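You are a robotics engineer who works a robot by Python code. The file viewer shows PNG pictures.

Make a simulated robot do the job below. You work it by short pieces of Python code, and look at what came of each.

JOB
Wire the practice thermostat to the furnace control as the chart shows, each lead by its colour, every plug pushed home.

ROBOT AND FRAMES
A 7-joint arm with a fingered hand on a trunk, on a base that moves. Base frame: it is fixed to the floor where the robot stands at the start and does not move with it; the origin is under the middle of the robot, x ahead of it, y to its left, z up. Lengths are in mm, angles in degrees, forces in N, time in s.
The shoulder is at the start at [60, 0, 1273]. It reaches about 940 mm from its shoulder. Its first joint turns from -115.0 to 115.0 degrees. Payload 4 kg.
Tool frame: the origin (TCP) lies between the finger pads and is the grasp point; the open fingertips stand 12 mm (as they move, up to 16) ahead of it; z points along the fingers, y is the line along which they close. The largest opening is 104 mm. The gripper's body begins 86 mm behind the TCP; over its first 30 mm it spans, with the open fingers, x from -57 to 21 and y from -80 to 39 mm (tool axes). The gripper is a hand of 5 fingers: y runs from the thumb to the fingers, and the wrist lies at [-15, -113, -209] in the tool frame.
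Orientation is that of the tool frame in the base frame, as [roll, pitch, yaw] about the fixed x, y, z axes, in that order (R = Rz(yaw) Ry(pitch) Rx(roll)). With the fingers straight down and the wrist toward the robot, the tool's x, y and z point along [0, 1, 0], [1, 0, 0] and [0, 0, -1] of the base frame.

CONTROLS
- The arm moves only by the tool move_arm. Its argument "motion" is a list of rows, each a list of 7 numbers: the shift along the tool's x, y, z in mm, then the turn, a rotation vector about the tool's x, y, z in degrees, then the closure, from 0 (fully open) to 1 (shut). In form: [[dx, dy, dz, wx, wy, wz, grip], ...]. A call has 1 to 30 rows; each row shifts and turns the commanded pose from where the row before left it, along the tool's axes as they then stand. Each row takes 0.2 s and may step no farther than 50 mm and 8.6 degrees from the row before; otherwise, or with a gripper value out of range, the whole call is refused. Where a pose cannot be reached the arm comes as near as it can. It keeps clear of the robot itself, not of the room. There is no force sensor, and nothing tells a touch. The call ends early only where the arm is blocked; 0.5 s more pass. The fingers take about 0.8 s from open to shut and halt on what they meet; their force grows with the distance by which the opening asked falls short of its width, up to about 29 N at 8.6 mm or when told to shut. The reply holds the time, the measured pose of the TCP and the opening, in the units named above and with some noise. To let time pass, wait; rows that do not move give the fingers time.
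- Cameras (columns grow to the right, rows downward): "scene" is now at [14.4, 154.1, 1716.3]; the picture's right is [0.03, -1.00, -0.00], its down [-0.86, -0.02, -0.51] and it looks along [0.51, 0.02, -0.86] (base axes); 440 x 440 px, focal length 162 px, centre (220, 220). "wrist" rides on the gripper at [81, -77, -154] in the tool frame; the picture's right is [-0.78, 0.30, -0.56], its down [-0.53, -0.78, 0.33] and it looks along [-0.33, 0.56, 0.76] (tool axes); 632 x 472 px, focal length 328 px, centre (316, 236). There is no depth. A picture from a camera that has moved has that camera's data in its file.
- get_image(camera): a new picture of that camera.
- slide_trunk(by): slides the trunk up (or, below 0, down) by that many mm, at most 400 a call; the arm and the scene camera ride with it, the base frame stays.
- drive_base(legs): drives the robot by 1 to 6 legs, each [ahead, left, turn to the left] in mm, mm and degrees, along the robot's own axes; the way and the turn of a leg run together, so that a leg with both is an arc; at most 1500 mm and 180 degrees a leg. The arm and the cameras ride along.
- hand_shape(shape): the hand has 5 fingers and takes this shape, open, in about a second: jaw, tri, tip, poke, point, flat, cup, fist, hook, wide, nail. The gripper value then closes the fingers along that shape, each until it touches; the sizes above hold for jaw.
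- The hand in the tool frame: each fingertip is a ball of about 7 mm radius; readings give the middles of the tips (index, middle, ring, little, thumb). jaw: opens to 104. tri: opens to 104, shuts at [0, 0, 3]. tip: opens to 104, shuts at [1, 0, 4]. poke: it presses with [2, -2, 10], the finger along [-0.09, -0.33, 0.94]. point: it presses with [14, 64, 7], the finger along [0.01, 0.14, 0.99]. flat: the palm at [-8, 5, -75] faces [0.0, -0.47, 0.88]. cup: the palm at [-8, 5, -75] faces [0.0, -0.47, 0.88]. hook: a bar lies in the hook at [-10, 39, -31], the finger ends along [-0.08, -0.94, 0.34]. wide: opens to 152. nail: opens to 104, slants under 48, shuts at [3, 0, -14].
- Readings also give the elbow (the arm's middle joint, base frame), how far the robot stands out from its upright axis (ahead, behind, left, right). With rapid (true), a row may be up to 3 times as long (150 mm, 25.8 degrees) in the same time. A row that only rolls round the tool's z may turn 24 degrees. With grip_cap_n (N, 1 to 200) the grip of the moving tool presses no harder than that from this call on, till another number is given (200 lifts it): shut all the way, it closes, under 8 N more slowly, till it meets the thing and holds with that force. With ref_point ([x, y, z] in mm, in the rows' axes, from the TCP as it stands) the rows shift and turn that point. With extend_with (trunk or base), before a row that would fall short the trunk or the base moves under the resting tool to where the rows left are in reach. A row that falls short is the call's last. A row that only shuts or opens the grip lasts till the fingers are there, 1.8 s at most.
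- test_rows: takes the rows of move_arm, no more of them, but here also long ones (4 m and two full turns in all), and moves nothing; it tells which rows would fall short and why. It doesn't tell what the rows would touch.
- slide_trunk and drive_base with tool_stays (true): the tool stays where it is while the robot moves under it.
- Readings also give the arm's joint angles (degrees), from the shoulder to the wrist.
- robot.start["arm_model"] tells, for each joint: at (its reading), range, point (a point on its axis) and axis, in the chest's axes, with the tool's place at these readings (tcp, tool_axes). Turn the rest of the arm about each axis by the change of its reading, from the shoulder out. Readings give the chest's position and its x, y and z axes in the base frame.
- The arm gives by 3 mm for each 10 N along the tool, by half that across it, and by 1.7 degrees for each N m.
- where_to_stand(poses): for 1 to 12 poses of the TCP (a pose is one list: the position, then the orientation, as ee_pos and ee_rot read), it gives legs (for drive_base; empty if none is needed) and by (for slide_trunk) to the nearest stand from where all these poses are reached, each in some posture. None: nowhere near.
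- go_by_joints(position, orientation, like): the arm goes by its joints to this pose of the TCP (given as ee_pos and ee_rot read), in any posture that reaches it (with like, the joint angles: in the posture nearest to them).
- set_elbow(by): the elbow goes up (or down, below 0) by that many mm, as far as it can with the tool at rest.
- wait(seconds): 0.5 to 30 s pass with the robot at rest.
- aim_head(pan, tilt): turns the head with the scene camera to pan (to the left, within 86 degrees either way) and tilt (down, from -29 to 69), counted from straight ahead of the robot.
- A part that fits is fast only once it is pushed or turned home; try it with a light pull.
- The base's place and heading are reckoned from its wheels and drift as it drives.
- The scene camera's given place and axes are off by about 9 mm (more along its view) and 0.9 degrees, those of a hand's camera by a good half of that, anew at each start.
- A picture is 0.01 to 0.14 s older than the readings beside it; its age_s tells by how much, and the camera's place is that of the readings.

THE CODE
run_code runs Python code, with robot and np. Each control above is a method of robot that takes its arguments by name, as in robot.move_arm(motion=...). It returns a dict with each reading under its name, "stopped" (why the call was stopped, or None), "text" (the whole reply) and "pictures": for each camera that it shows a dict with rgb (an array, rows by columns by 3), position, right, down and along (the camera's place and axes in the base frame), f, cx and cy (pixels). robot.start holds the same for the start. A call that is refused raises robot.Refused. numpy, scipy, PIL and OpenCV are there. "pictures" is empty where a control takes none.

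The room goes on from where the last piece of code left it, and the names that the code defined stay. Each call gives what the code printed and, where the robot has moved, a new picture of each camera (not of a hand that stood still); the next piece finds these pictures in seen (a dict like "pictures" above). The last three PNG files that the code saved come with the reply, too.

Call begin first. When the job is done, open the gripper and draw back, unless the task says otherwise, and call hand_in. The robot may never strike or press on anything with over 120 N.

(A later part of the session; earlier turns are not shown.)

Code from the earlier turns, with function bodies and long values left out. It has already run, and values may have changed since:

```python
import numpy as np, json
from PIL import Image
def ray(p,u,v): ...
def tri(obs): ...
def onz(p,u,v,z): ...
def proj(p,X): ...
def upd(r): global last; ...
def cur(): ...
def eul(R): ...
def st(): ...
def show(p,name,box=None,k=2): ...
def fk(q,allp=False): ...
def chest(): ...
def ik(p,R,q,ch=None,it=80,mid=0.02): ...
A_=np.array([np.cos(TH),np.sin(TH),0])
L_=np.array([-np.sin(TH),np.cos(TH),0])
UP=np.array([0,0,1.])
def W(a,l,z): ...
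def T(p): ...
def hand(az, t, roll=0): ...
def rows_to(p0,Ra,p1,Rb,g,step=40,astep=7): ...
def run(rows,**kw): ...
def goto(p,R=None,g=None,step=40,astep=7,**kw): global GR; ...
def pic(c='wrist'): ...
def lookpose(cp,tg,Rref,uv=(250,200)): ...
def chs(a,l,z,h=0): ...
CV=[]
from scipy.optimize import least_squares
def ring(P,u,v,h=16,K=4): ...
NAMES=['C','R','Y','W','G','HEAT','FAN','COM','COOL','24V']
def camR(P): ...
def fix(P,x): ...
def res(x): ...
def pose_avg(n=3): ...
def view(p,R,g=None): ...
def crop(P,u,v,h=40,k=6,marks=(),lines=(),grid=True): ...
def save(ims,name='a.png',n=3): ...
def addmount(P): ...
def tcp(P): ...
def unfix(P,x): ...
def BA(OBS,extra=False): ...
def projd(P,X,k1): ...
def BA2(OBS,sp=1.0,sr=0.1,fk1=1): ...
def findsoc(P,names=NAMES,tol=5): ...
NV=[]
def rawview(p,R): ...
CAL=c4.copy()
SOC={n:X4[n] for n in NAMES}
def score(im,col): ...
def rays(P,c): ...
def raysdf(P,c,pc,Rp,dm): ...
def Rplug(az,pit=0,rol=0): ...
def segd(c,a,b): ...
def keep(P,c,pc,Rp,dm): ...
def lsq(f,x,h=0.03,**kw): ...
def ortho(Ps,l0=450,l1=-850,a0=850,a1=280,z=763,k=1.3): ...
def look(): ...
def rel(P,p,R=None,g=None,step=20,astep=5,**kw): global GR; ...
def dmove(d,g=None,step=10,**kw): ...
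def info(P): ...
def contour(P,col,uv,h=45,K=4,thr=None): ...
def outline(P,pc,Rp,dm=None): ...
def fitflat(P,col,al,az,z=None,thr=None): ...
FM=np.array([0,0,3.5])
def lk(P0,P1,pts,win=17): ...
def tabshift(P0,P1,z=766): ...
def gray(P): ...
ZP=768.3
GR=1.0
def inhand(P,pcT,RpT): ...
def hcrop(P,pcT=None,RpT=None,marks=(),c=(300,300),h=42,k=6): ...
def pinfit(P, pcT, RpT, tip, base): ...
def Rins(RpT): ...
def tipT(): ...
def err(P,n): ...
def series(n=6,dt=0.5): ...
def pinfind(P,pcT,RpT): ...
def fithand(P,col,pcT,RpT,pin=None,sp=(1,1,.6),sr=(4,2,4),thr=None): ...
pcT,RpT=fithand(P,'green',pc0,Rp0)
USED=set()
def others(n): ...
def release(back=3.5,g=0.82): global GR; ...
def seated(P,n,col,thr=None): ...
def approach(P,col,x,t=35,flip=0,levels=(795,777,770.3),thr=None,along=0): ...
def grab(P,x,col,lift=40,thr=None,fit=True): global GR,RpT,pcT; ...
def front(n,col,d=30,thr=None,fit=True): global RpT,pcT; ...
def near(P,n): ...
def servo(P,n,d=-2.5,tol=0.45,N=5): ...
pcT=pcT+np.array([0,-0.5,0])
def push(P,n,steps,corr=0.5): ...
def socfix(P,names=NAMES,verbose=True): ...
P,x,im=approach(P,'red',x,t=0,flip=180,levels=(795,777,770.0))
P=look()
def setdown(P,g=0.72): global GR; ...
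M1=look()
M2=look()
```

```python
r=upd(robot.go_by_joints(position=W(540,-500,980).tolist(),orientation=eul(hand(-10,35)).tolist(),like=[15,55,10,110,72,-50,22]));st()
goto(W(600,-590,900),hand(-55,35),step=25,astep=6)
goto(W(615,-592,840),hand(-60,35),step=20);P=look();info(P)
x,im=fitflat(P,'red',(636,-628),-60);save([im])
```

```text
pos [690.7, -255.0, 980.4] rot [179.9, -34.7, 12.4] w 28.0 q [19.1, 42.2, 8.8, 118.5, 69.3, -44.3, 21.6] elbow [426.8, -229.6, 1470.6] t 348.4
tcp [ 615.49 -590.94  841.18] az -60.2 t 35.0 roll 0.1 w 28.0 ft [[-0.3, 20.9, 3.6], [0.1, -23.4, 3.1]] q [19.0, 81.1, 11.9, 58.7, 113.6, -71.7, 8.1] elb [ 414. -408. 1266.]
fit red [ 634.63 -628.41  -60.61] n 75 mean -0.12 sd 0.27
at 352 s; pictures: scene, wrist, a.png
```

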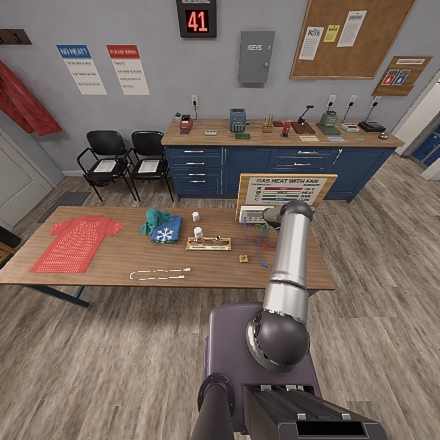

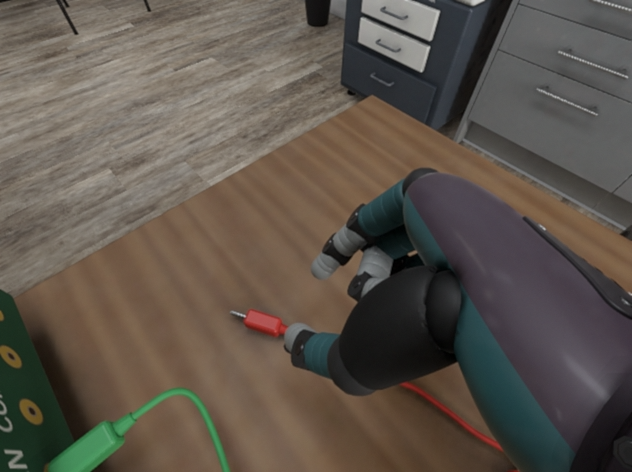

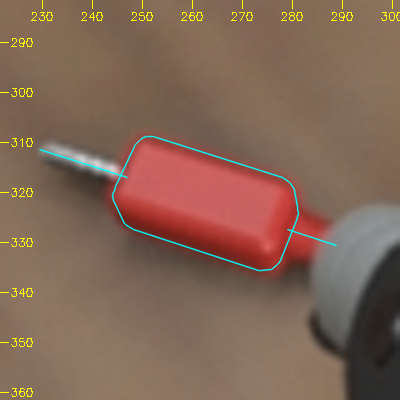

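```python
P,x,im=approach(P,'red',x,levels=(795,777,770.0))
P=grab(P,x,'red')
Ri=Rins(RpT);print(robot.test_rows(motion=rows_to(*cur(),SOC['24V']+20*A_-Ri@tipT(),Ri,1.0,60,15))['text'])
```

```text
fit red [ 634.25 -628.58  -60.71] n 97 mean -0.12 sd 0.24
fit red [ 633.56 -628.62  -61.09] n 102 mean -0.04 sd 0.25
to go [ 0.49  0.37 -0.06]
tcp [ 632.09 -627.25  772.93] az -60.8 t 34.9 roll -0.1 w 27.7 ft [[-0.3, 20.9, 3.6], [0.5, -22.3, 3.0]] q [20.2, 96.0, 12.1, 38.2, 113.0, -71.8, 1.4] elb [ 414. -414. 1176.]
plug in tool [-1.08 -0.6   4.89]
tcp [ 633.25 -626.61  812.52] az -60.8 t 35.0 roll -0.1 w 6.9 ft [[1.4, 10.2, 4.5], [-0.7, -14.1, 2.4]] q [21.0, 89.5, 12.6, 45.0, 112.8, -72.5, 2.0] elb [ 413. -420. 1213.]
inhand d [ -0.03   0.78   0.06 -10.74  -0.41   0.8    0.01] n 57 sd 0.32 pin [265.08 290.92] [286.49 297.01] [-0.04 -0.02 -0.12]
every row is in reach
fingertips at the last pose, as now bent (base frame): [[969.0, -391.0, 827.0], [925.0, -394.0, 870.0], [908.0, -399.0, 867.0], [895.0, -403.0, 865.0], [959.0, -369.0, 827.0]]
at 361 s; pictures: scene, wrist, a.png
```

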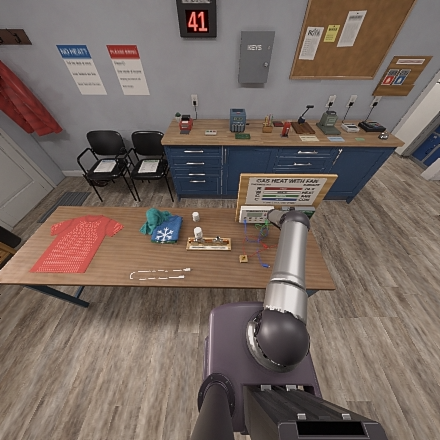

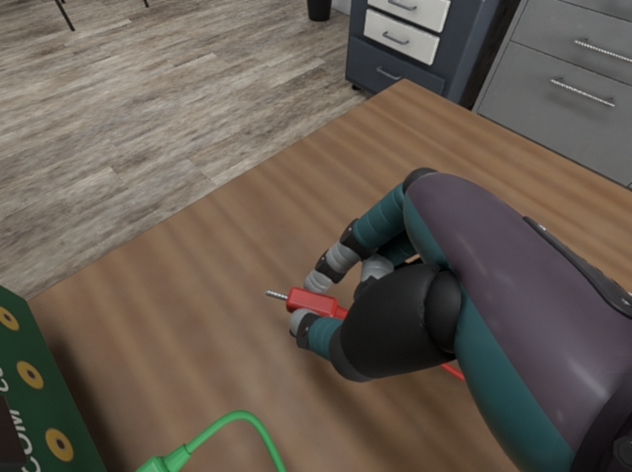

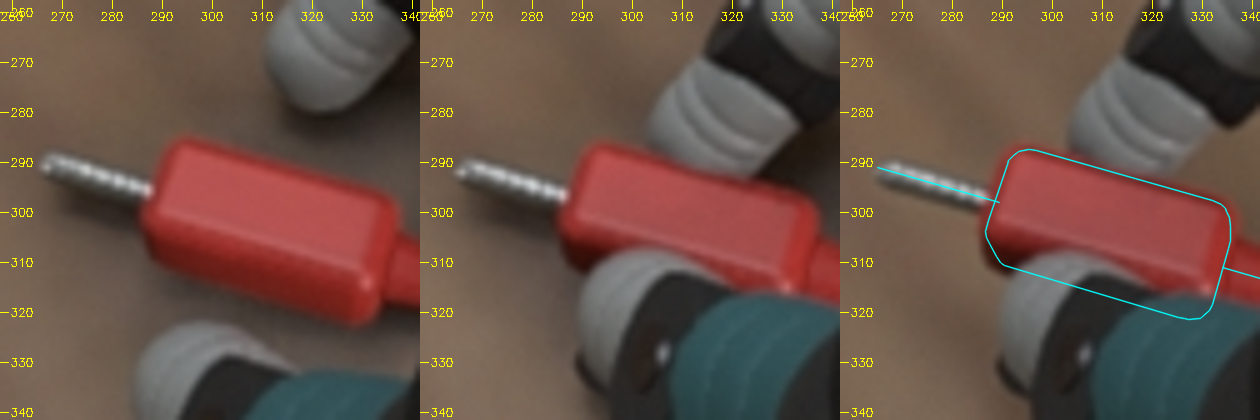

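```python
Ps=[fix(CV[2],CAL),fix(CV[3],CAL),fix(NV[-1],CAL)]
def boxl(P,a0,a1,l0,l1,z0,z1):
    C=[[[proj(P,W(a,l,z)) for z in(z0,z1)] for l in(l0,l1)] for a in(a0,a1)];C=np.array(C);L=[]
    for i in(0,1):
        for j in(0,1): L+=[(C[0,i,j],C[1,i,j]),(C[i,0,j],C[i,1,j]),(C[i,j,0],C[i,j,1])]
    return L
save([crop(P,*proj(P,W(745,-655,870)),h=40,k=6,lines=boxl(P,739,755,-637,-659,858,882)) for P in Ps])
```

```text
at 361 s; pictures: a.png
```

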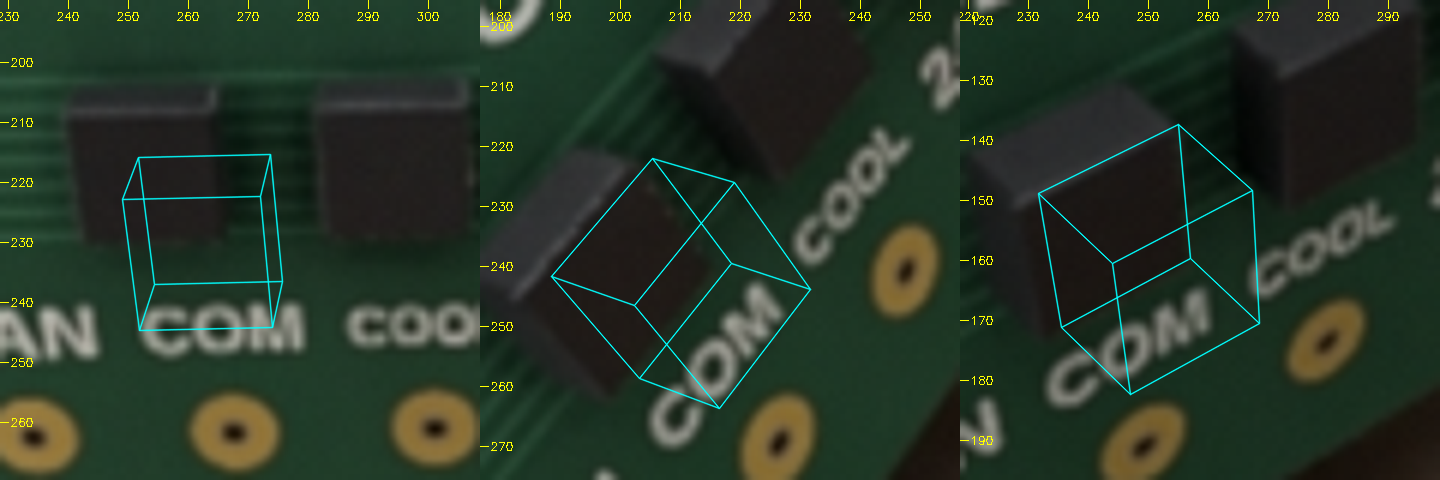

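```python
print(T(tri([(Ps[0],243,230.5),(Ps[1],198,263),(Ps[2],233,173.5)])[0]))
fithand.__defaults__=(None,(1,1,.4),(2,0.8,4),None)
def socfix(P,names=NAMES,verbose=True):
    raw=unfix(P,CAL);f=findsoc(raw,names,tol=4)
    def hidden(n):
        o=P['position']
        for dz in(-7,0,7):
          for s_ in np.arange(1,13,1.):
            S=SOC[n]+dz*UP;X=T(S+(o-S)*s_/((S-o)@A_))
            if -735<X[1]<-625 and 868<X[2]<897: return True
        return False
    f=[q for q in f if not hidden(q[1])]
    def r(t):
        Q=dict(P);Q['position']=P['position']+t;return np.r_[np.concatenate([proj(Q,SOC[n])-c for _,n,c in f])/0.2,t/0.7]
    if not f: print('no sockets');return P
    rho=lambda t:(lambda v:np.r_[np.sign(v[:-3])*np.sqrt(2*np.log1p(v[:-3]**2/2)),v[-3:]])(r(t))
    o=least_squares(rho,least_squares(r,np.zeros(3)).x);Q=dict(P);Q['position']=P['position']+o.x;Q['pose']=(P['pose'][0]+o.x,P['pose'][1])
    if verbose or np.abs(o.x).max()>1.8: print('socfix',[n for _,n,c in f],T(o.x),'px %.2f'%(r(o.x)[:-3].std()*.2))
    return Q
goto(W(660,-680,840),hand(-25,35),step=20,astep=5)
P,im0=front('24V','red')
P,im1=near(P,'24V');save([im0,im1])
```

```text
[ 743.92 -628.27  870.31]
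socfix ['COM', 'COOL', '24V'] [ 1.3  -0.5   0.03] px 0.05
tcp [ 694.9  -720.55  829.43] az -0.5 t 34.6 roll -0.1 w 8.1 ft [[1.4, 10.2, 4.5], [2.7, -14.2, 3.7]] q [32.2, 81.4, -2.2, 59.4, 64.3, -16.3, 1.9] elb [ 382. -483. 1265.]
inhand d [ 0.87  0.25  0.07  0.34 -0.16 -5.93  0.6 ] n 63 sd 0.20 pin [265.53 286.19] [286.99 294.76] [-0.09  0.01 -0.23]
tip- 24V [-29.35  -2.09   0.07] yaw -5.7 pitch 1.2
socfix ['COM', 'COOL', '24V'] [ 0.37  0.34 -0.02] px 0.03
tip- 24V [-7.04  0.96  1.25] yaw -0.0 pitch -0.0
tip- 24V [-3.13 -0.44  0.01] yaw -0.0 pitch 0.1
at 369 s; pictures: scene, wrist, a.png
```

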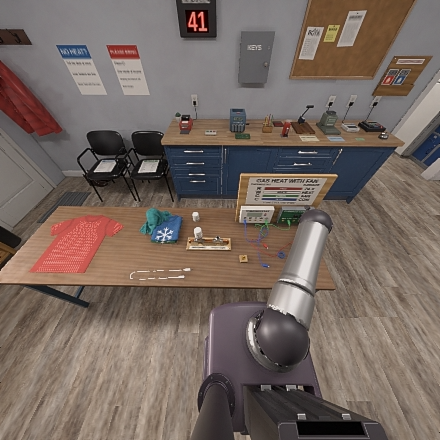

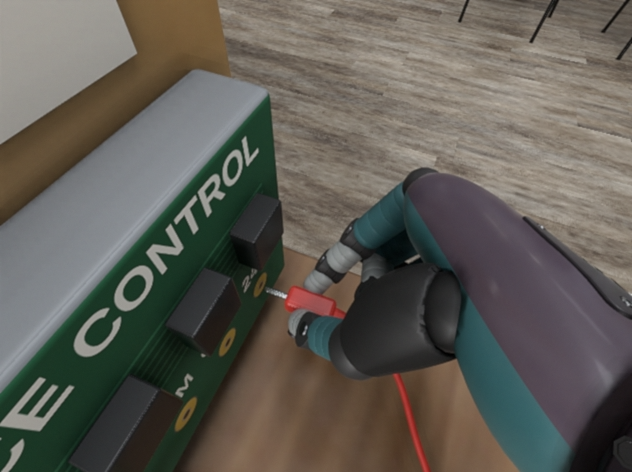

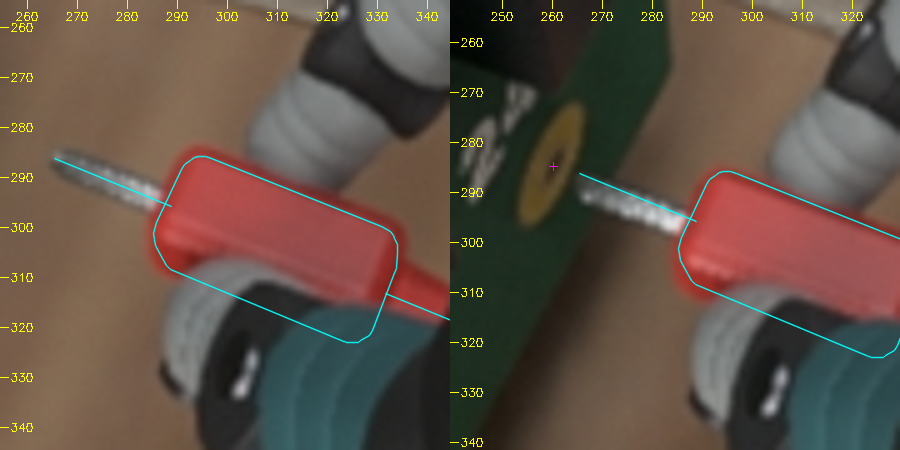

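```python
pcT,RpT=fithand(P,'red',pcT,RpT,pin=(np.array([265,289.3]),np.array([286.5,296.6])));im0=hcrop(P,pcT,RpT,c=(285,297),h=45,k=5)
Ri=Rins(RpT);rel(P,SOC['24V']-4*A_-Ri@tipT(),Ri,step=8);P=socfix(look(),others(None));P=servo(P,'24V',d=-3)
save([im0,hcrop(P,pcT,RpT,c=(285,297),h=45,k=5,marks=[proj(P,SOC['24V'])])])
```

```text
inhand d [-0.3   0.86  0.13  0.2  -0.08  0.4   0.6 ] n 77 sd 1.08 pin [265.  289.3] [286.5 296.6] [ 0.05 -1.35  0.02]
socfix ['24V'] [-0.36  0.13 -0.17] px 0.00
tip- 24V [-3.42 -0.4  -0.16] yaw -0.1 pitch -0.0
at 371 s; pictures: scene, wrist, a.png
```

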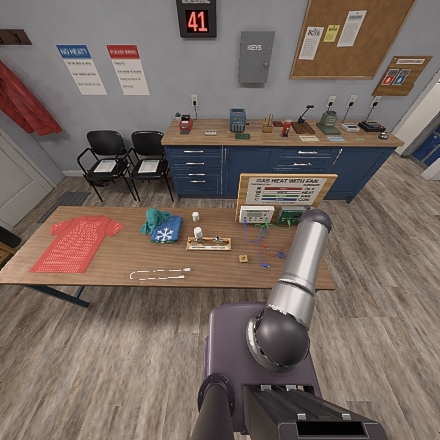

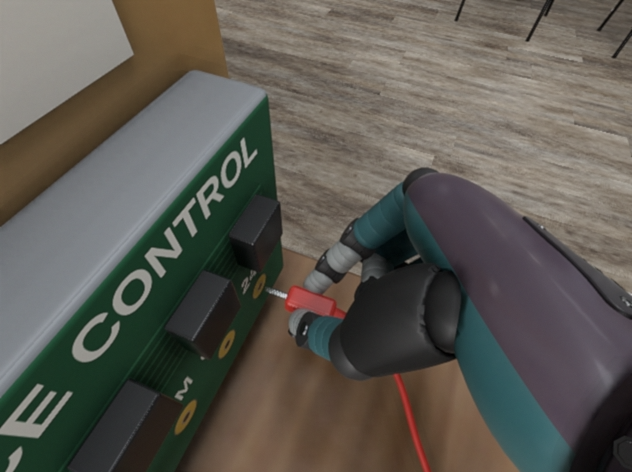

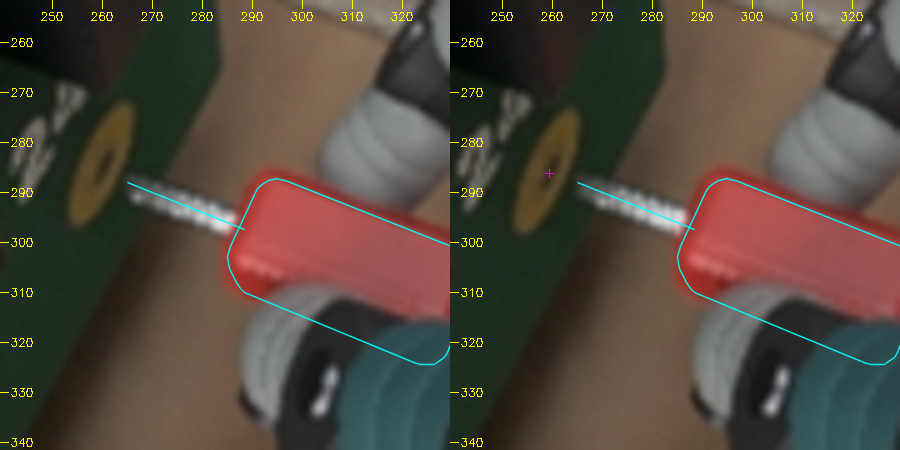

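```python
def socfix(P,names=NAMES,verbose=True):
    raw=unfix(P,CAL);f=findsoc(raw,names,tol=4)
    def hidden(n):
        o=P['position']
        for dz,dl in((0,0),(6,0),(0,6),(0,-6)):
          for s_ in np.arange(1,11.1,1.):
            S=SOC[n]+dz*UP+dl*L_;X=T(S+(o-S)*s_/((S-o)@A_))
            if -737<X[1]<-628 and (-628-X[1])%42<25 and 870<X[2]<895: return True
        return False
    f=[q for q in f if not hidden(q[1])]
    def r(t):
        Q=dict(P);Q['position']=P['position']+t;return np.r_[np.concatenate([proj(Q,SOC[n])-c for _,n,c in f])/0.2,t/0.7]
    if not f: print('no sockets');return P
    rho=lambda t:(lambda v:np.r_[np.sign(v[:-3])*np.sqrt(2*np.log1p(v[:-3]**2/2)),v[-3:]])(r(t))
    o=least_squares(rho,least_squares(r,np.zeros(3)).x);Q=dict(P);Q['position']=P['position']+o.x;Q['pose']=(P['pose'][0]+o.x,P['pose'][1])
    if verbose or np.abs(o.x).max()>1.8: print('socfix',[n for _,n,c in f],T(o.x),'px %.2f'%(r(o.x)[:-3].std()*.2))
    return Q
P,ims=push(P,'24V',[3.5,3.5,3.5],corr=0.5);save(ims)
```

```text
tip- 24V [-0.18 -0.7  -0.24] yaw -0.1 pitch -0.1
tip- 24V [ 3.42 -0.51  0.94] yaw -0.1 pitch -0.0
no sockets
tip- 24V [ 5.74 -0.26  0.68] yaw -0.3 pitch -0.0
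at 376 s; pictures: scene, wrist, a.png
```

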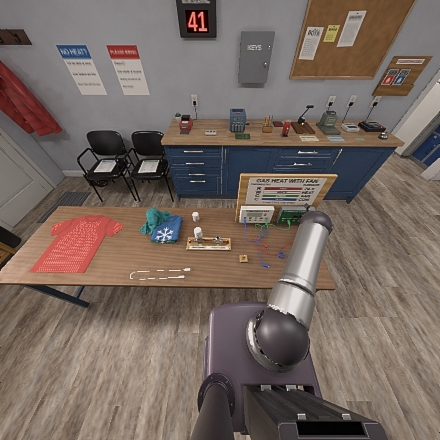

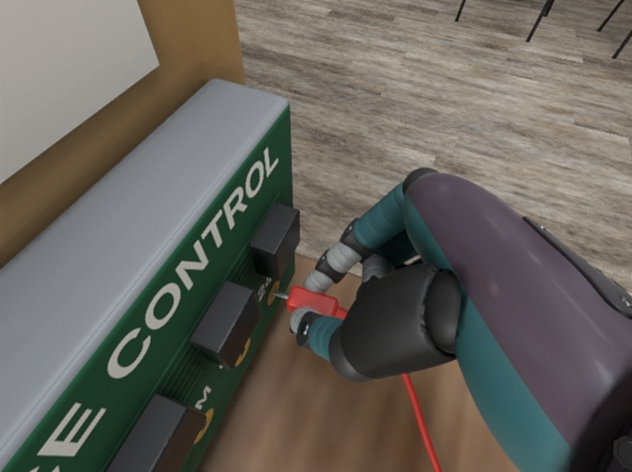

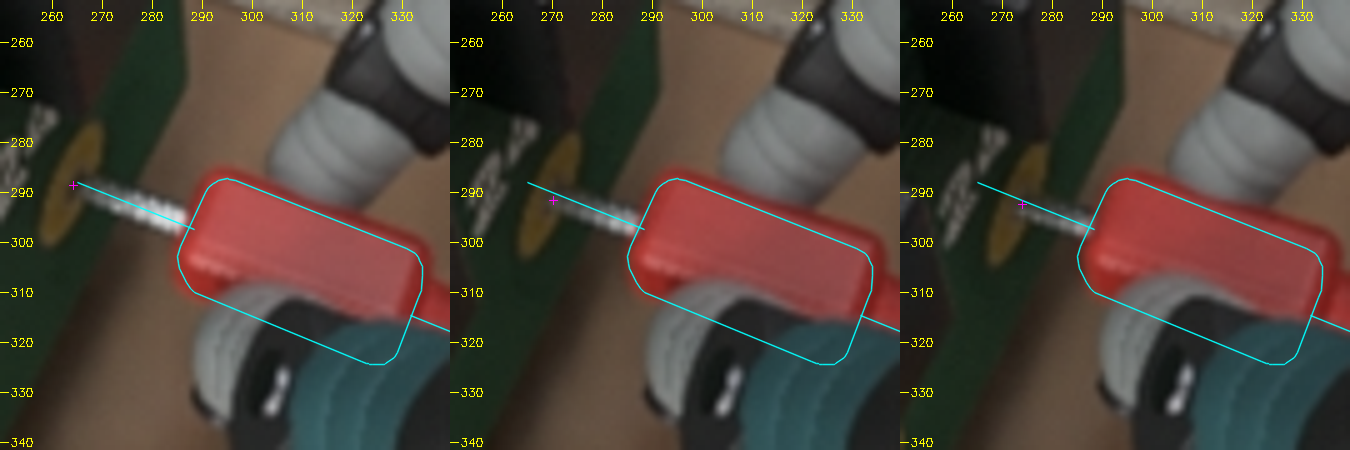

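```python
P,ims=push(P,'24V',[2],corr=0.3)
run([[0,0,0,0,0,0,1.0]],grip_cap_n=22)
P,ims=push(P,'24V',[4,4,3,2.5,1.5],corr=0.3);save(ims[2:])
```

```text
no sockets
tip- 24V [ 7.9  -0.24  0.25] yaw -0.3 pitch -0.0
no sockets
tip- 24V [ 9.69 -0.59  0.73] yaw -0.3 pitch -0.3
no sockets
tip- 24V [11.15 -0.85  0.1 ] yaw -0.5 pitch -0.4
no sockets
tip- 24V [13.71 -1.04  0.39] yaw -0.6 pitch -0.4
no sockets
tip- 24V [15.03 -0.99  0.71] yaw -0.6 pitch -0.5
no sockets
tip- 24V [16.16 -0.7   0.6 ] yaw -0.7 pitch -0.6
at 385 s; pictures: scene, wrist, a.png
```

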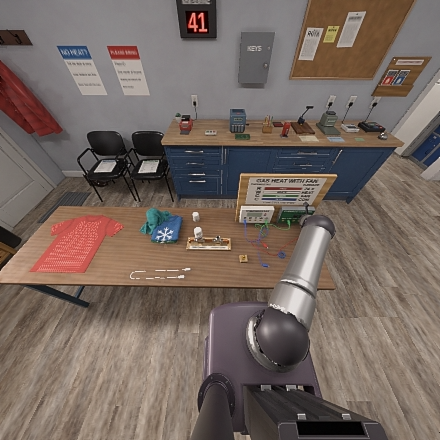

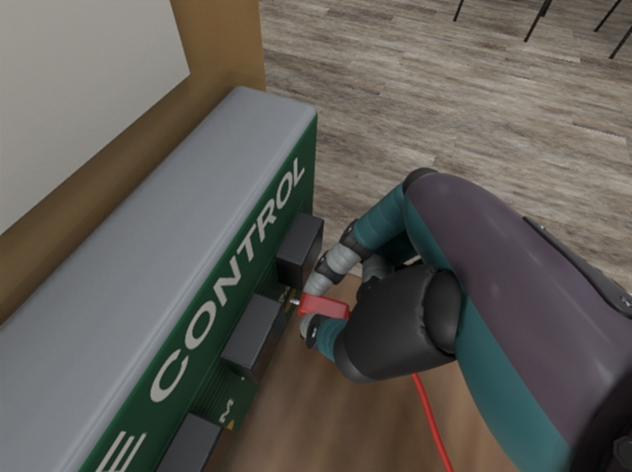

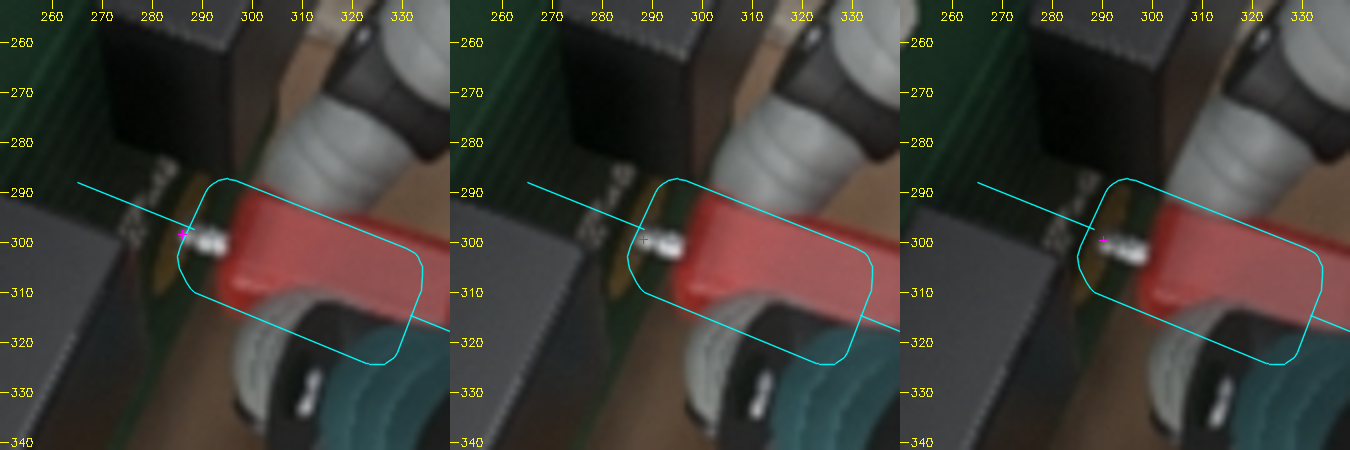

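```python
dmove((-6,0.5,0),step=2);P=look();err(P,'24V');i0=hcrop(P,c=(295,297),h=45,k=5)
dmove((-4,0.3,0),step=2);P=look();err(P,'24V');i1=hcrop(P,c=(295,297),h=45,k=5)
GR=0.82;run([[0,0,0,0,0,0,GR]],grip_cap_n=10);P=socfix(look(),others('24V'));err(P,'24V');info(P)
save([i0,i1,hcrop(P,c=(295,297),h=45,k=5,marks=[proj(P,SOC['24V'])])])
```

```text
tip- 24V [15.17 -1.26  1.16] yaw -0.5 pitch -0.2
tip- 24V [13.35 -0.16  1.56] yaw -0.4 pitch 0.1
no sockets
tip- 24V [14.17  2.53  0.27] yaw -0.2 pitch -0.0
tcp [ 738.82 -719.72  830.32] az 4.7 t 33.3 roll -0.0 w 20.1 ft [[0.8, 17.1, 4.3], [0.4, -17.0, 3.0]] q [31.5, 86.0, -2.0, 47.0, 92.5, -12.2, -31.0] elb [ 384. -479. 1237.]
at 390 s; pictures: scene, wrist, a.png
```

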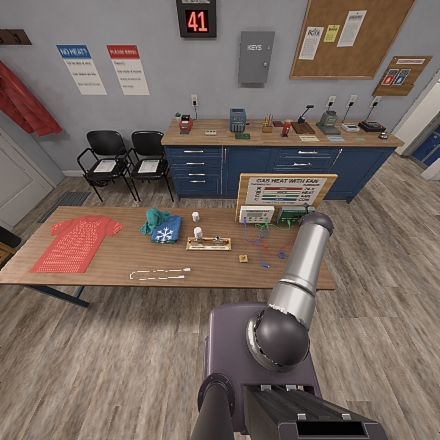

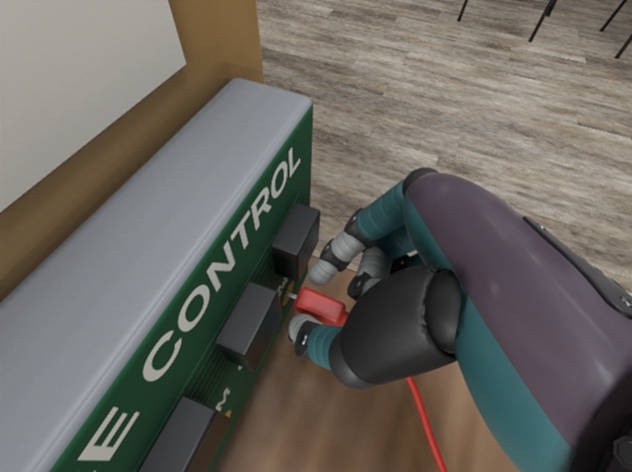

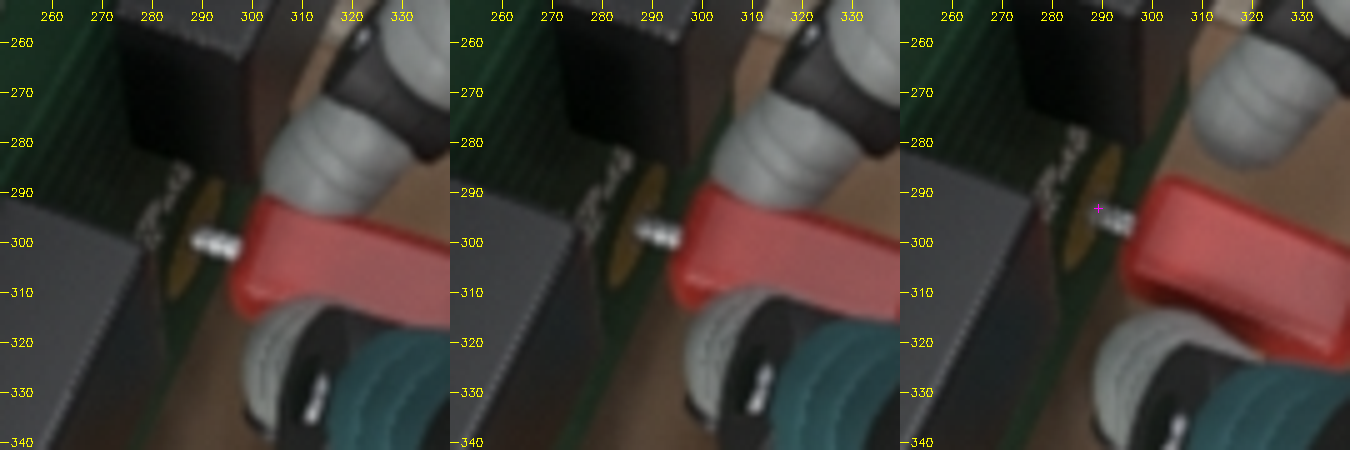

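```python
Ri=hand(0,34)
rel(P,SOC['24V']-20.5*A_-0.3*UP-Ri@FM+W(0,-0.8,0),Ri,step=3,astep=2);P=look();print(T(P['pose'][0]+P['pose'][1]@FM-SOC['24V']));info(P)
i0=hcrop(P,c=(295,297),h=45,k=5,marks=[proj(P,SOC['24V'])],pcT=Ri.T@(SOC['24V']-18.5*A_-P['pose'][0]),RpT=Ri.T@Rplug(0))
GR=1.0;run([[0,0,0,0,0,0,1.0]],grip_cap_n=8);P=look();info(P)
p,R=P['pose'];pcT=R.T@(SOC['24V']-18.5*A_-p);RpT=R.T@Rplug(0)
save([i0,hcrop(P,pcT,RpT,c=(295,297),h=45,k=5,marks=[proj(P,SOC['24V'])])])
```

```text
[-20.98  -0.55   0.03]
tcp [ 731.91 -720.16  828.34] az -0.1 t 34.0 roll -0.1 w 20.1 ft [[0.8, 17.1, 4.3], [0.4, -17.0, 3.0]] q [29.2, 87.3, -5.3, 47.0, 93.6, -14.6, -24.4] elb [ 391. -464. 1234.]
tcp [ 731.89 -720.19  828.34] az -0.1 t 34.0 roll -0.1 w 9.9 ft [[1.3, 11.0, 3.7], [-1.1, -12.1, 1.9]] q [29.2, 87.3, -5.3, 47.0, 93.7, -14.6, -24.5] elb [ 391. -464. 1234.]
at 393 s; pictures: scene, wrist, a.png
```

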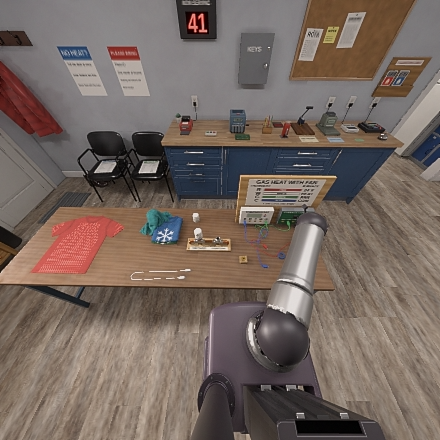

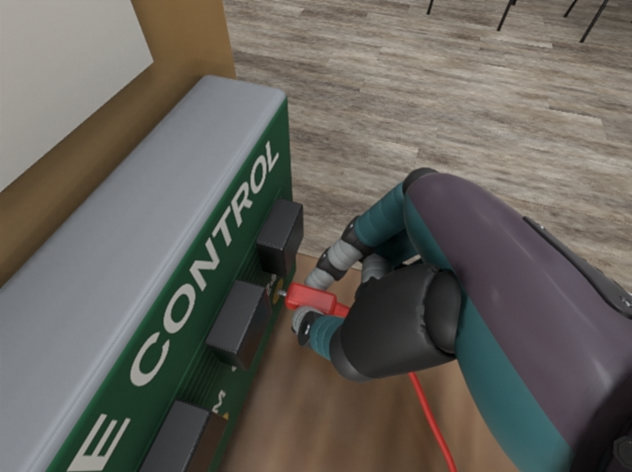

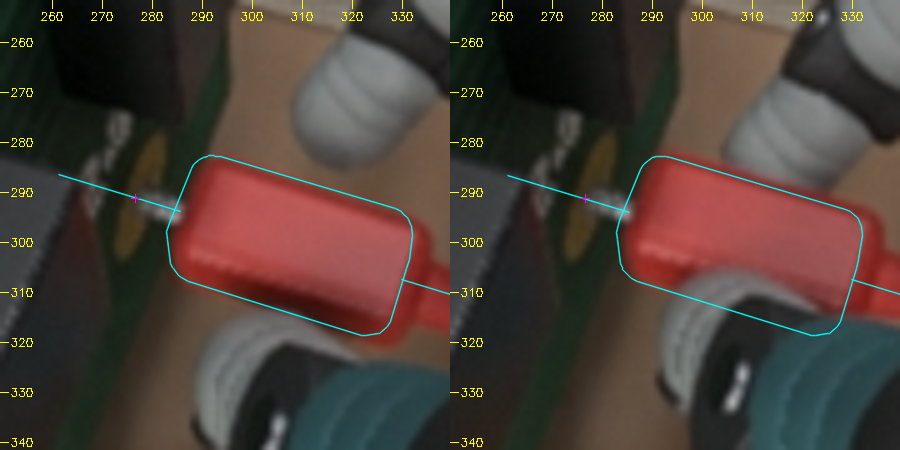

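```python
run([[0,0,0,0,0,0,1.0]],grip_cap_n=24);ims=[]
for d in [(3,0.4,0),(3,0.9,0),(2.5,0.8,0)]:
    dmove(d,step=2);P=look();err(P,'24V');ims.append(hcrop(P,pcT,RpT,c=(295,297),h=45,k=5,marks=[proj(P,SOC['24V'])]))
save(ims)
```

```text
tip- 24V [11.86 -0.29 -0.59] yaw -0.1 pitch -0.0
tip- 24V [11.8   0.75 -0.63] yaw -0.1 pitch -0.2
tip- 24V [12.61  1.24 -0.09] yaw 0.1 pitch -0.1
at 398 s; pictures: scene, wrist, a.png
```

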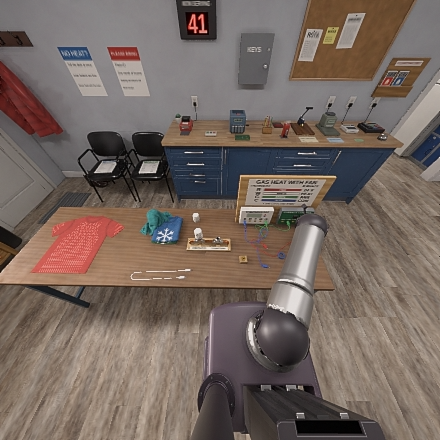

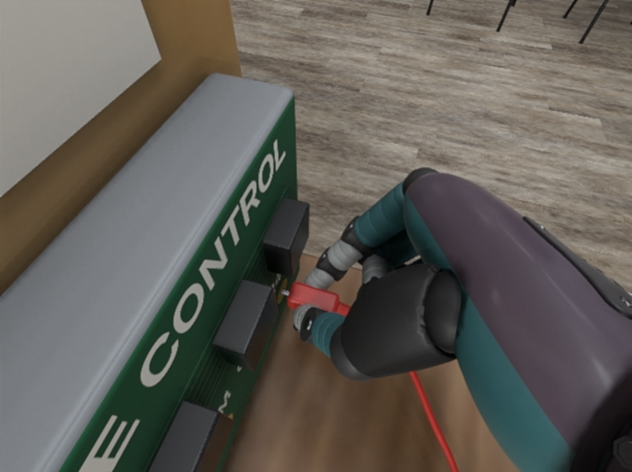

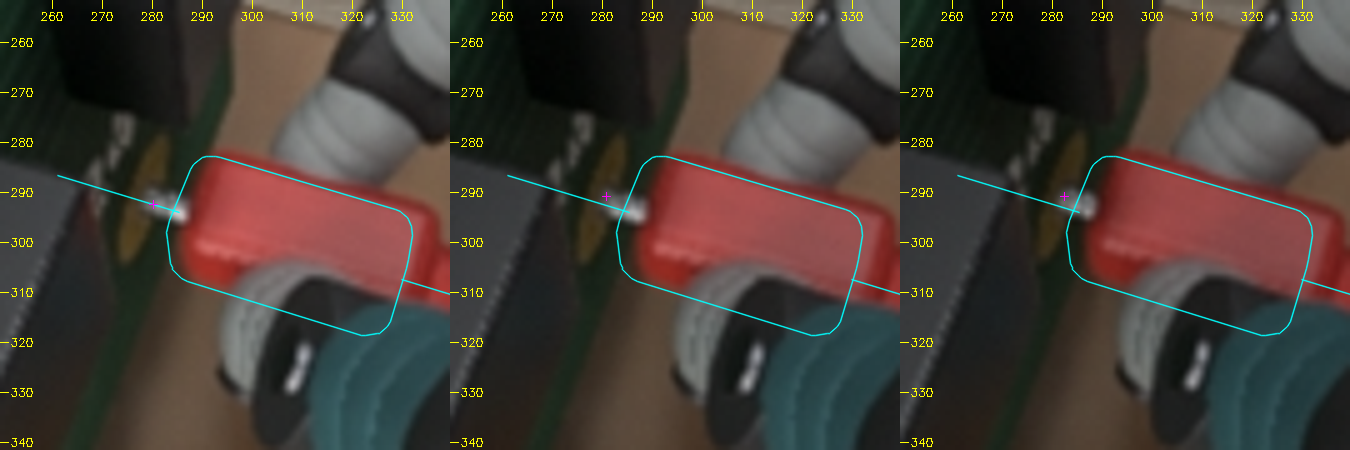

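```python
ims=[]
for d in [(2,0.3,0),(2,0.3,0),(2,0.2,0)]:
    dmove(d,step=2);P=look();e=err(P,'24V');ims.append(hcrop(P,pcT,RpT,c=(295,297),h=45,k=5,marks=[proj(P,SOC['24V'])]))
    if e[0]>19: break
save(ims)
```

```text
tip- 24V [14.7   0.42 -0.61] yaw 0.1 pitch -0.0
tip- 24V [16.68  0.24 -0.82] yaw 0.0 pitch -0.1
tip- 24V [17.05  0.34 -0.54] yaw -0.1 pitch -0.2
at 402 s; pictures: scene, wrist, a.png
```

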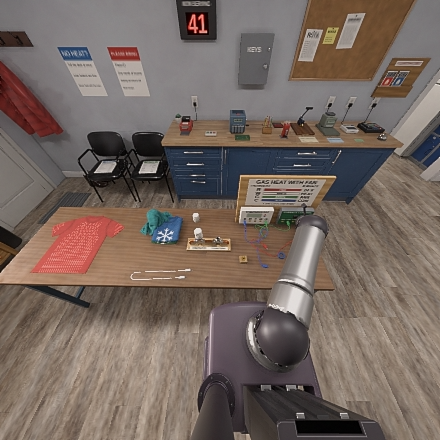

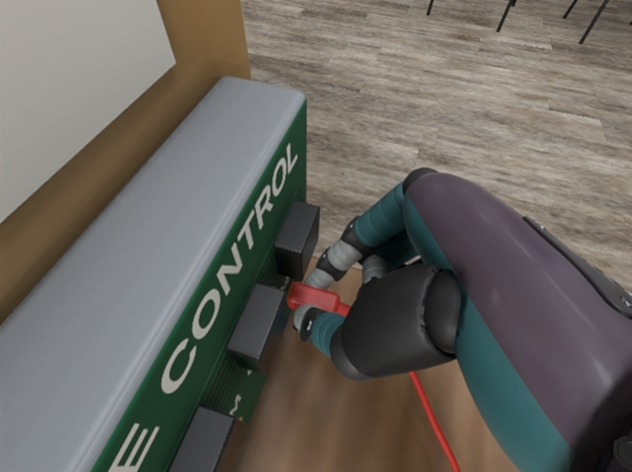

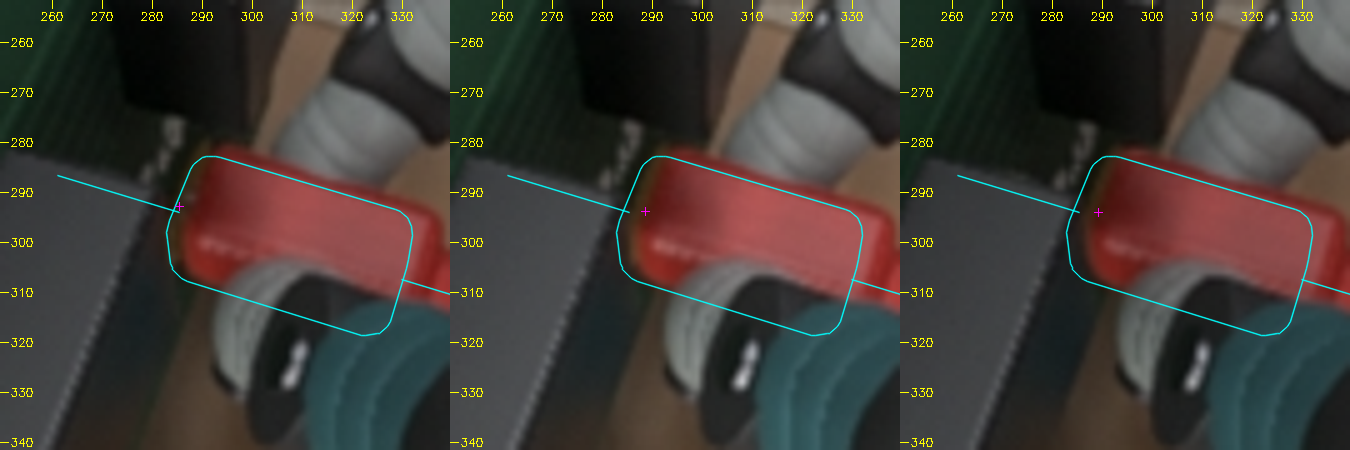

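```python
dmove((-3,-1.8,0),step=3)
Q=release(back=4.5);USED.add('24V');P=socfix(look(),others('24V'))
im=seated(P,'24V','red');im2=crop(P,*proj(P,SOC['24V']-13*A_),h=42,k=6)
goto(W(620,-680,950),hand(30,20),g=0.72,step=25)
goto(W(520,-640,1000),hand(80,0,20));M1=look()
goto(W(500,-500,1000),hand(80,0,20));M2=look()
Image.fromarray(ortho([M1,M2],l0=-100,k=1.3)).save('b.png');save([im,im2])
```

```text
open 16.1 [[-0.1, 16.9, 3.3], [-0.4, -16.3, 4.4]]
socfix ['COM', 'COOL'] [-0.51 -0.25  0.02] px 0.06
24V red gap 0.96 [-0.72  0.77 33.22 -0.17] n 86 sd 0.28
off by [-3.45  1.13 -1.2 ] 0.22360677504512827
at 415 s; pictures: scene, wrist, b.png, a.png
```

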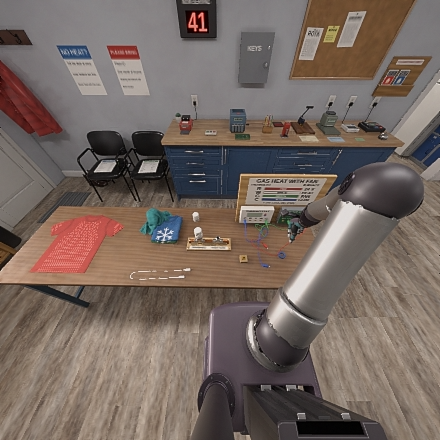

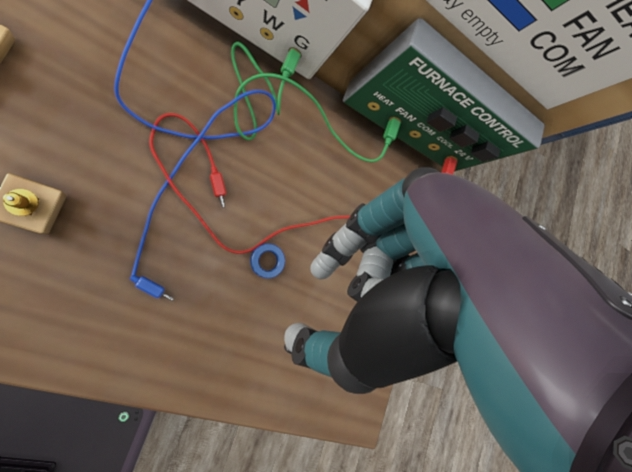

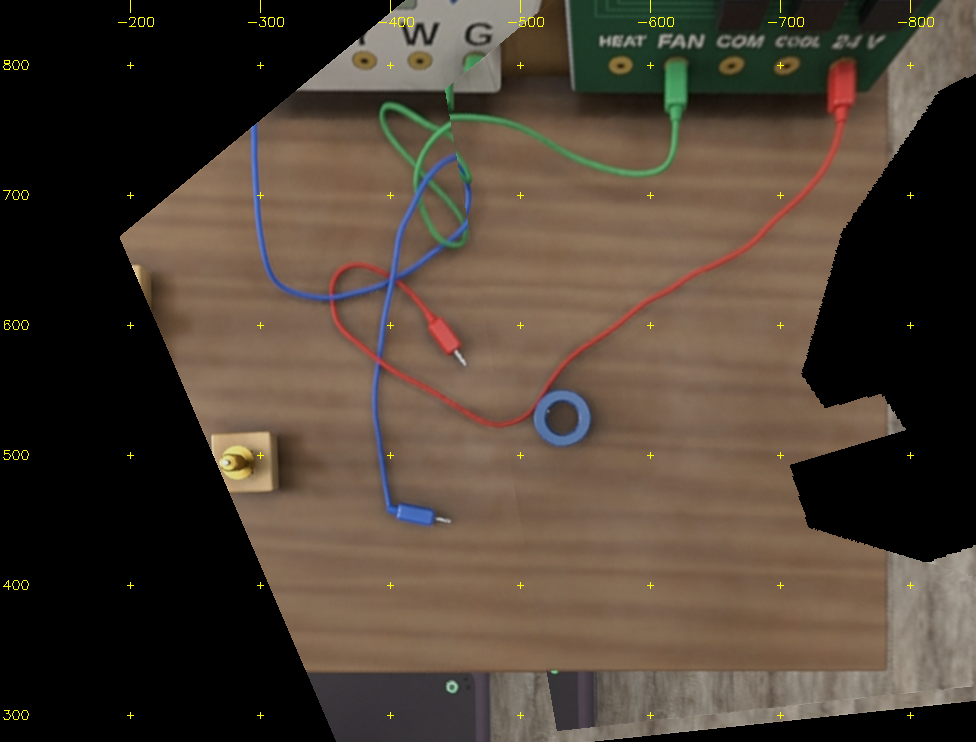

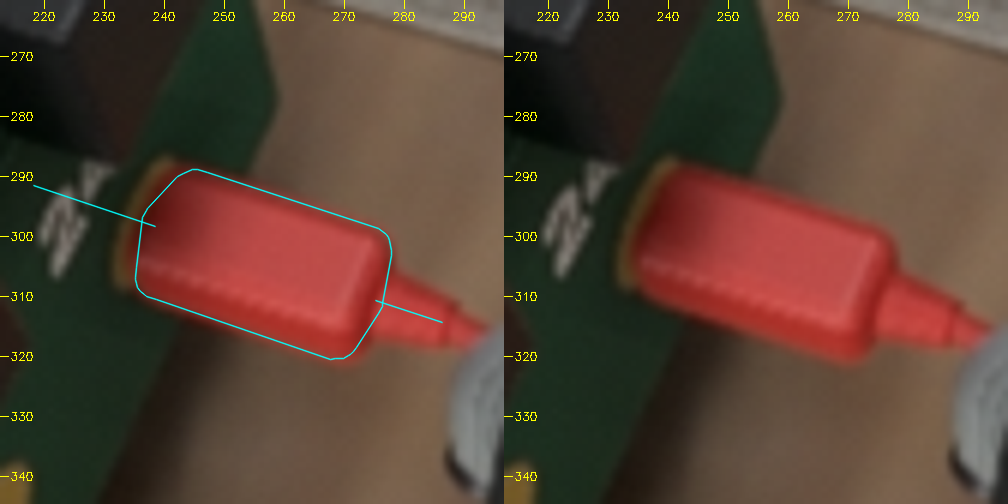

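```python
r=upd(robot.go_by_joints(position=W(520,-400,970).tolist(),orientation=eul(hand(-10,35)).tolist(),like=[8,55,14,110,72,-60,22]));st()
for a,l,z,az in [(490,-420,930,-60),(460,-400,860,-100)]:
    goto(W(a,l,z),hand(az,35),step=25,astep=6);st()
goto(W(440,-400,840),step=15)
P=look();info(P);x,im=fitflat(P,'blue',(454,-420),-100);save([im,crop(P,*proj(P,W(454,-410,768)),h=50,k=4)])
```

```text
pos [634.1, -170.0, 969.8] rot [-179.8, -34.9, 12.4] w 24.4 q [2.4, 42.8, 8.3, 122.7, 80.0, -50.0, 28.6] elbow [416.0, -162.5, 1469.3] t 417.7
pos [612.3, -202.4, 930.0] rot [179.6, -35.4, -37.6] w 24.4 q [4.0, 56.6, 12.5, 99.0, 123.7, -71.0, 30.9] elbow [468.6, -148.8, 1407.1] t 419.9
pos [577.9, -194.9, 859.0] rot [179.9, -34.8, -77.3] w 24.4 q [9.3, 72.4, 14.4, 78.5, 147.0, -81.1, 44.2] elbow [516.7, -165.4, 1320.8] t 421.8
tcp [ 440.11 -399.39  841.47] az -99.6 t 34.7 roll 0.0 w 24.4 ft [[0.2, 22.0, 4.1], [0.1, -22.3, 3.8]] q [9.5, 73.5, 14.1, 81.6, 146.3, -77.3, 46.1] elb [ 417. -353. 1311.]
fit blue [ 454.03 -421.28 -100.82] n 71 mean -0.30 sd 0.77
at 423 s; pictures: scene, wrist, a.png
```

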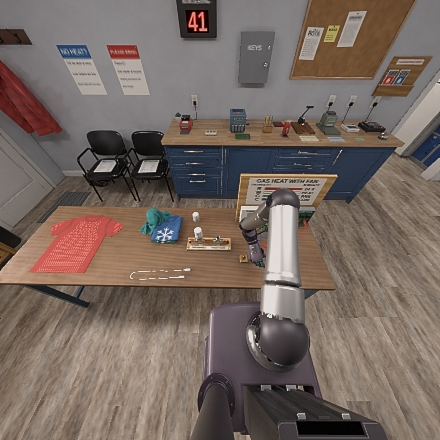

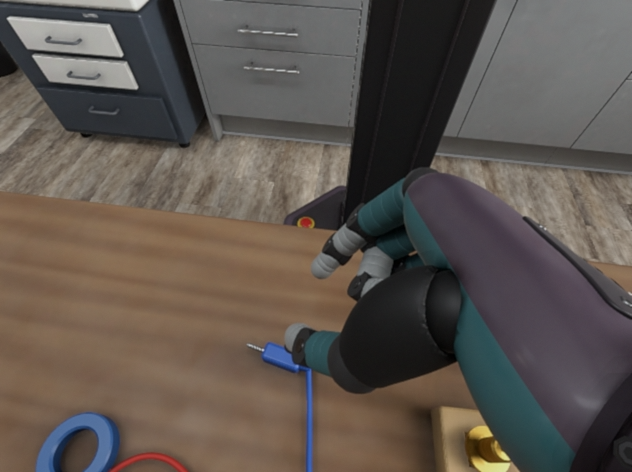

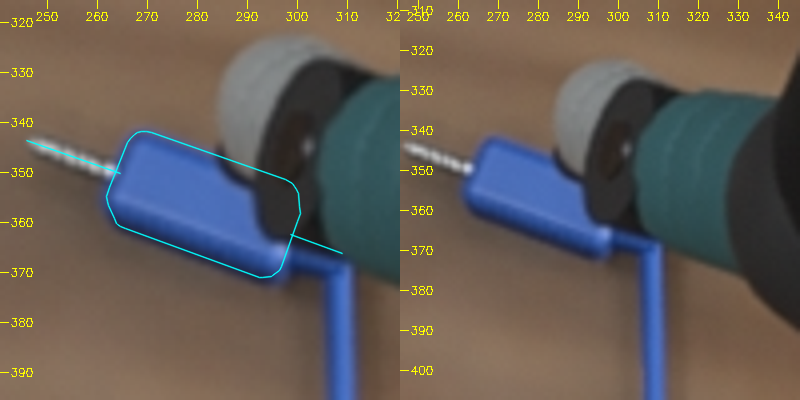

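```python
x[2]=-101
P,x,im=approach(P,'blue',x,levels=(795,777,770.0))
P=grab(P,x,'blue',lift=25)
```

```text
fit blue [ 454.81 -421.08 -101.08] n 100 mean -0.13 sd 0.31
fit blue [ 454.04 -421.83 -100.9 ] n 101 mean -0.21 sd 0.29
to go [-0.62 -1.1   0.28]
fit blue [ 453.21 -421.95 -100.88] n 100 mean -0.30 sd 0.33
to go [ 0.11  0.69 -1.05]
tcp [ 453.5  -420.67  773.92] az -100.7 t 35.0 roll 0.5 w 29.0 ft [[0.2, 22.0, 4.1], [0.5, -22.0, 2.9]] q [12.0, 85.3, 15.3, 69.4, 142.0, -78.6, 45.3] elb [ 425. -370. 1242.]
plug in tool [-2.15  0.    5.35]
tcp [ 455.58 -419.75  799.09] az -100.7 t 34.9 roll 0.4 w 8.2 ft [[1.4, 9.7, 3.6], [0.5, -12.5, 3.0]] q [12.5, 81.6, 15.9, 72.3, 142.3, -79.5, 45.3] elb [ 424. -370. 1264.]
inhand d [-0.51  0.59  0.05 -0.89 -0.04  0.76  0.29] n 57 sd 0.20 pin [267.57 291.18] [288.13 296.6 ] [-0.01 -0.05 -0.43]
at 434 s; pictures: scene, wrist, a.png
```

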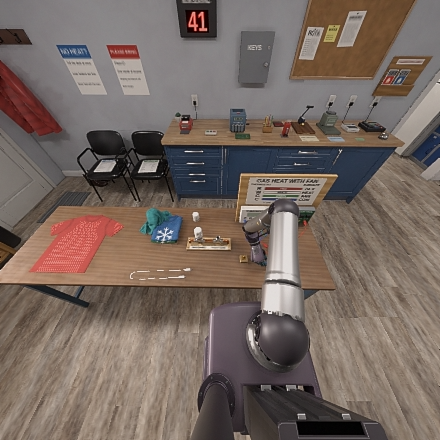

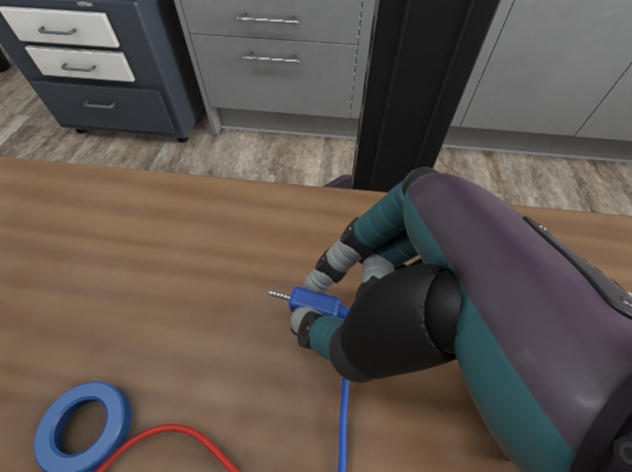

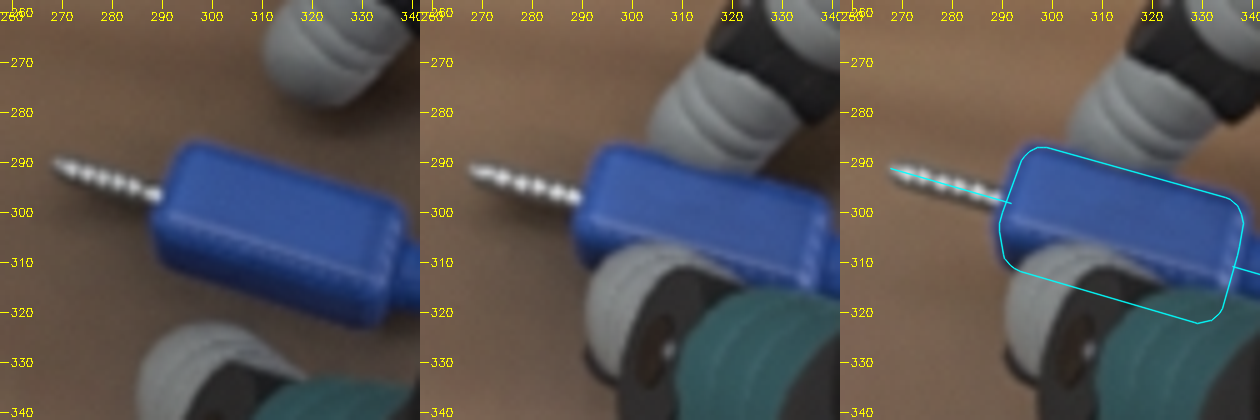

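```python
for a,l,z,az in [(490,-410,870,-90),(570,-420,910,-55),(630,-480,900,-20)]:
    goto(W(a,l,z),hand(az,35),step=15,astep=5);st()
P=look();Sx=pic('scene');save([crop(Sx,270,240,h=40,k=8,grid=False)])
```

```text
pos [608.1, -194.5, 871.2] rot [179.8, -35.0, -67.5] w 7.5 q [10.0, 72.1, 17.5, 77.3, 138.2, -83.3, 40.3] elbow [515.1, -167.6, 1319.9] t 435.7
pos [688.5, -169.8, 912.1] rot [-179.6, -35.0, -33.2] w 8.2 q [6.0, 65.1, 16.4, 83.0, 118.3, -75.9, 22.9] elbow [496.5, -151.7, 1359.6] t 437.7
off by [ 0.12 -1.79 -3.4 ] 0.1774021618348454
pos [765.5, -205.5, 896.6] rot [179.9, -35.0, 2.3] w 7.2 q [10.8, 62.6, 8.5, 92.5, 87.5, -50.9, 15.0] elbow [497.0, -179.3, 1376.1] t 439.8
at 440 s; pictures: scene, wrist, a.png
```

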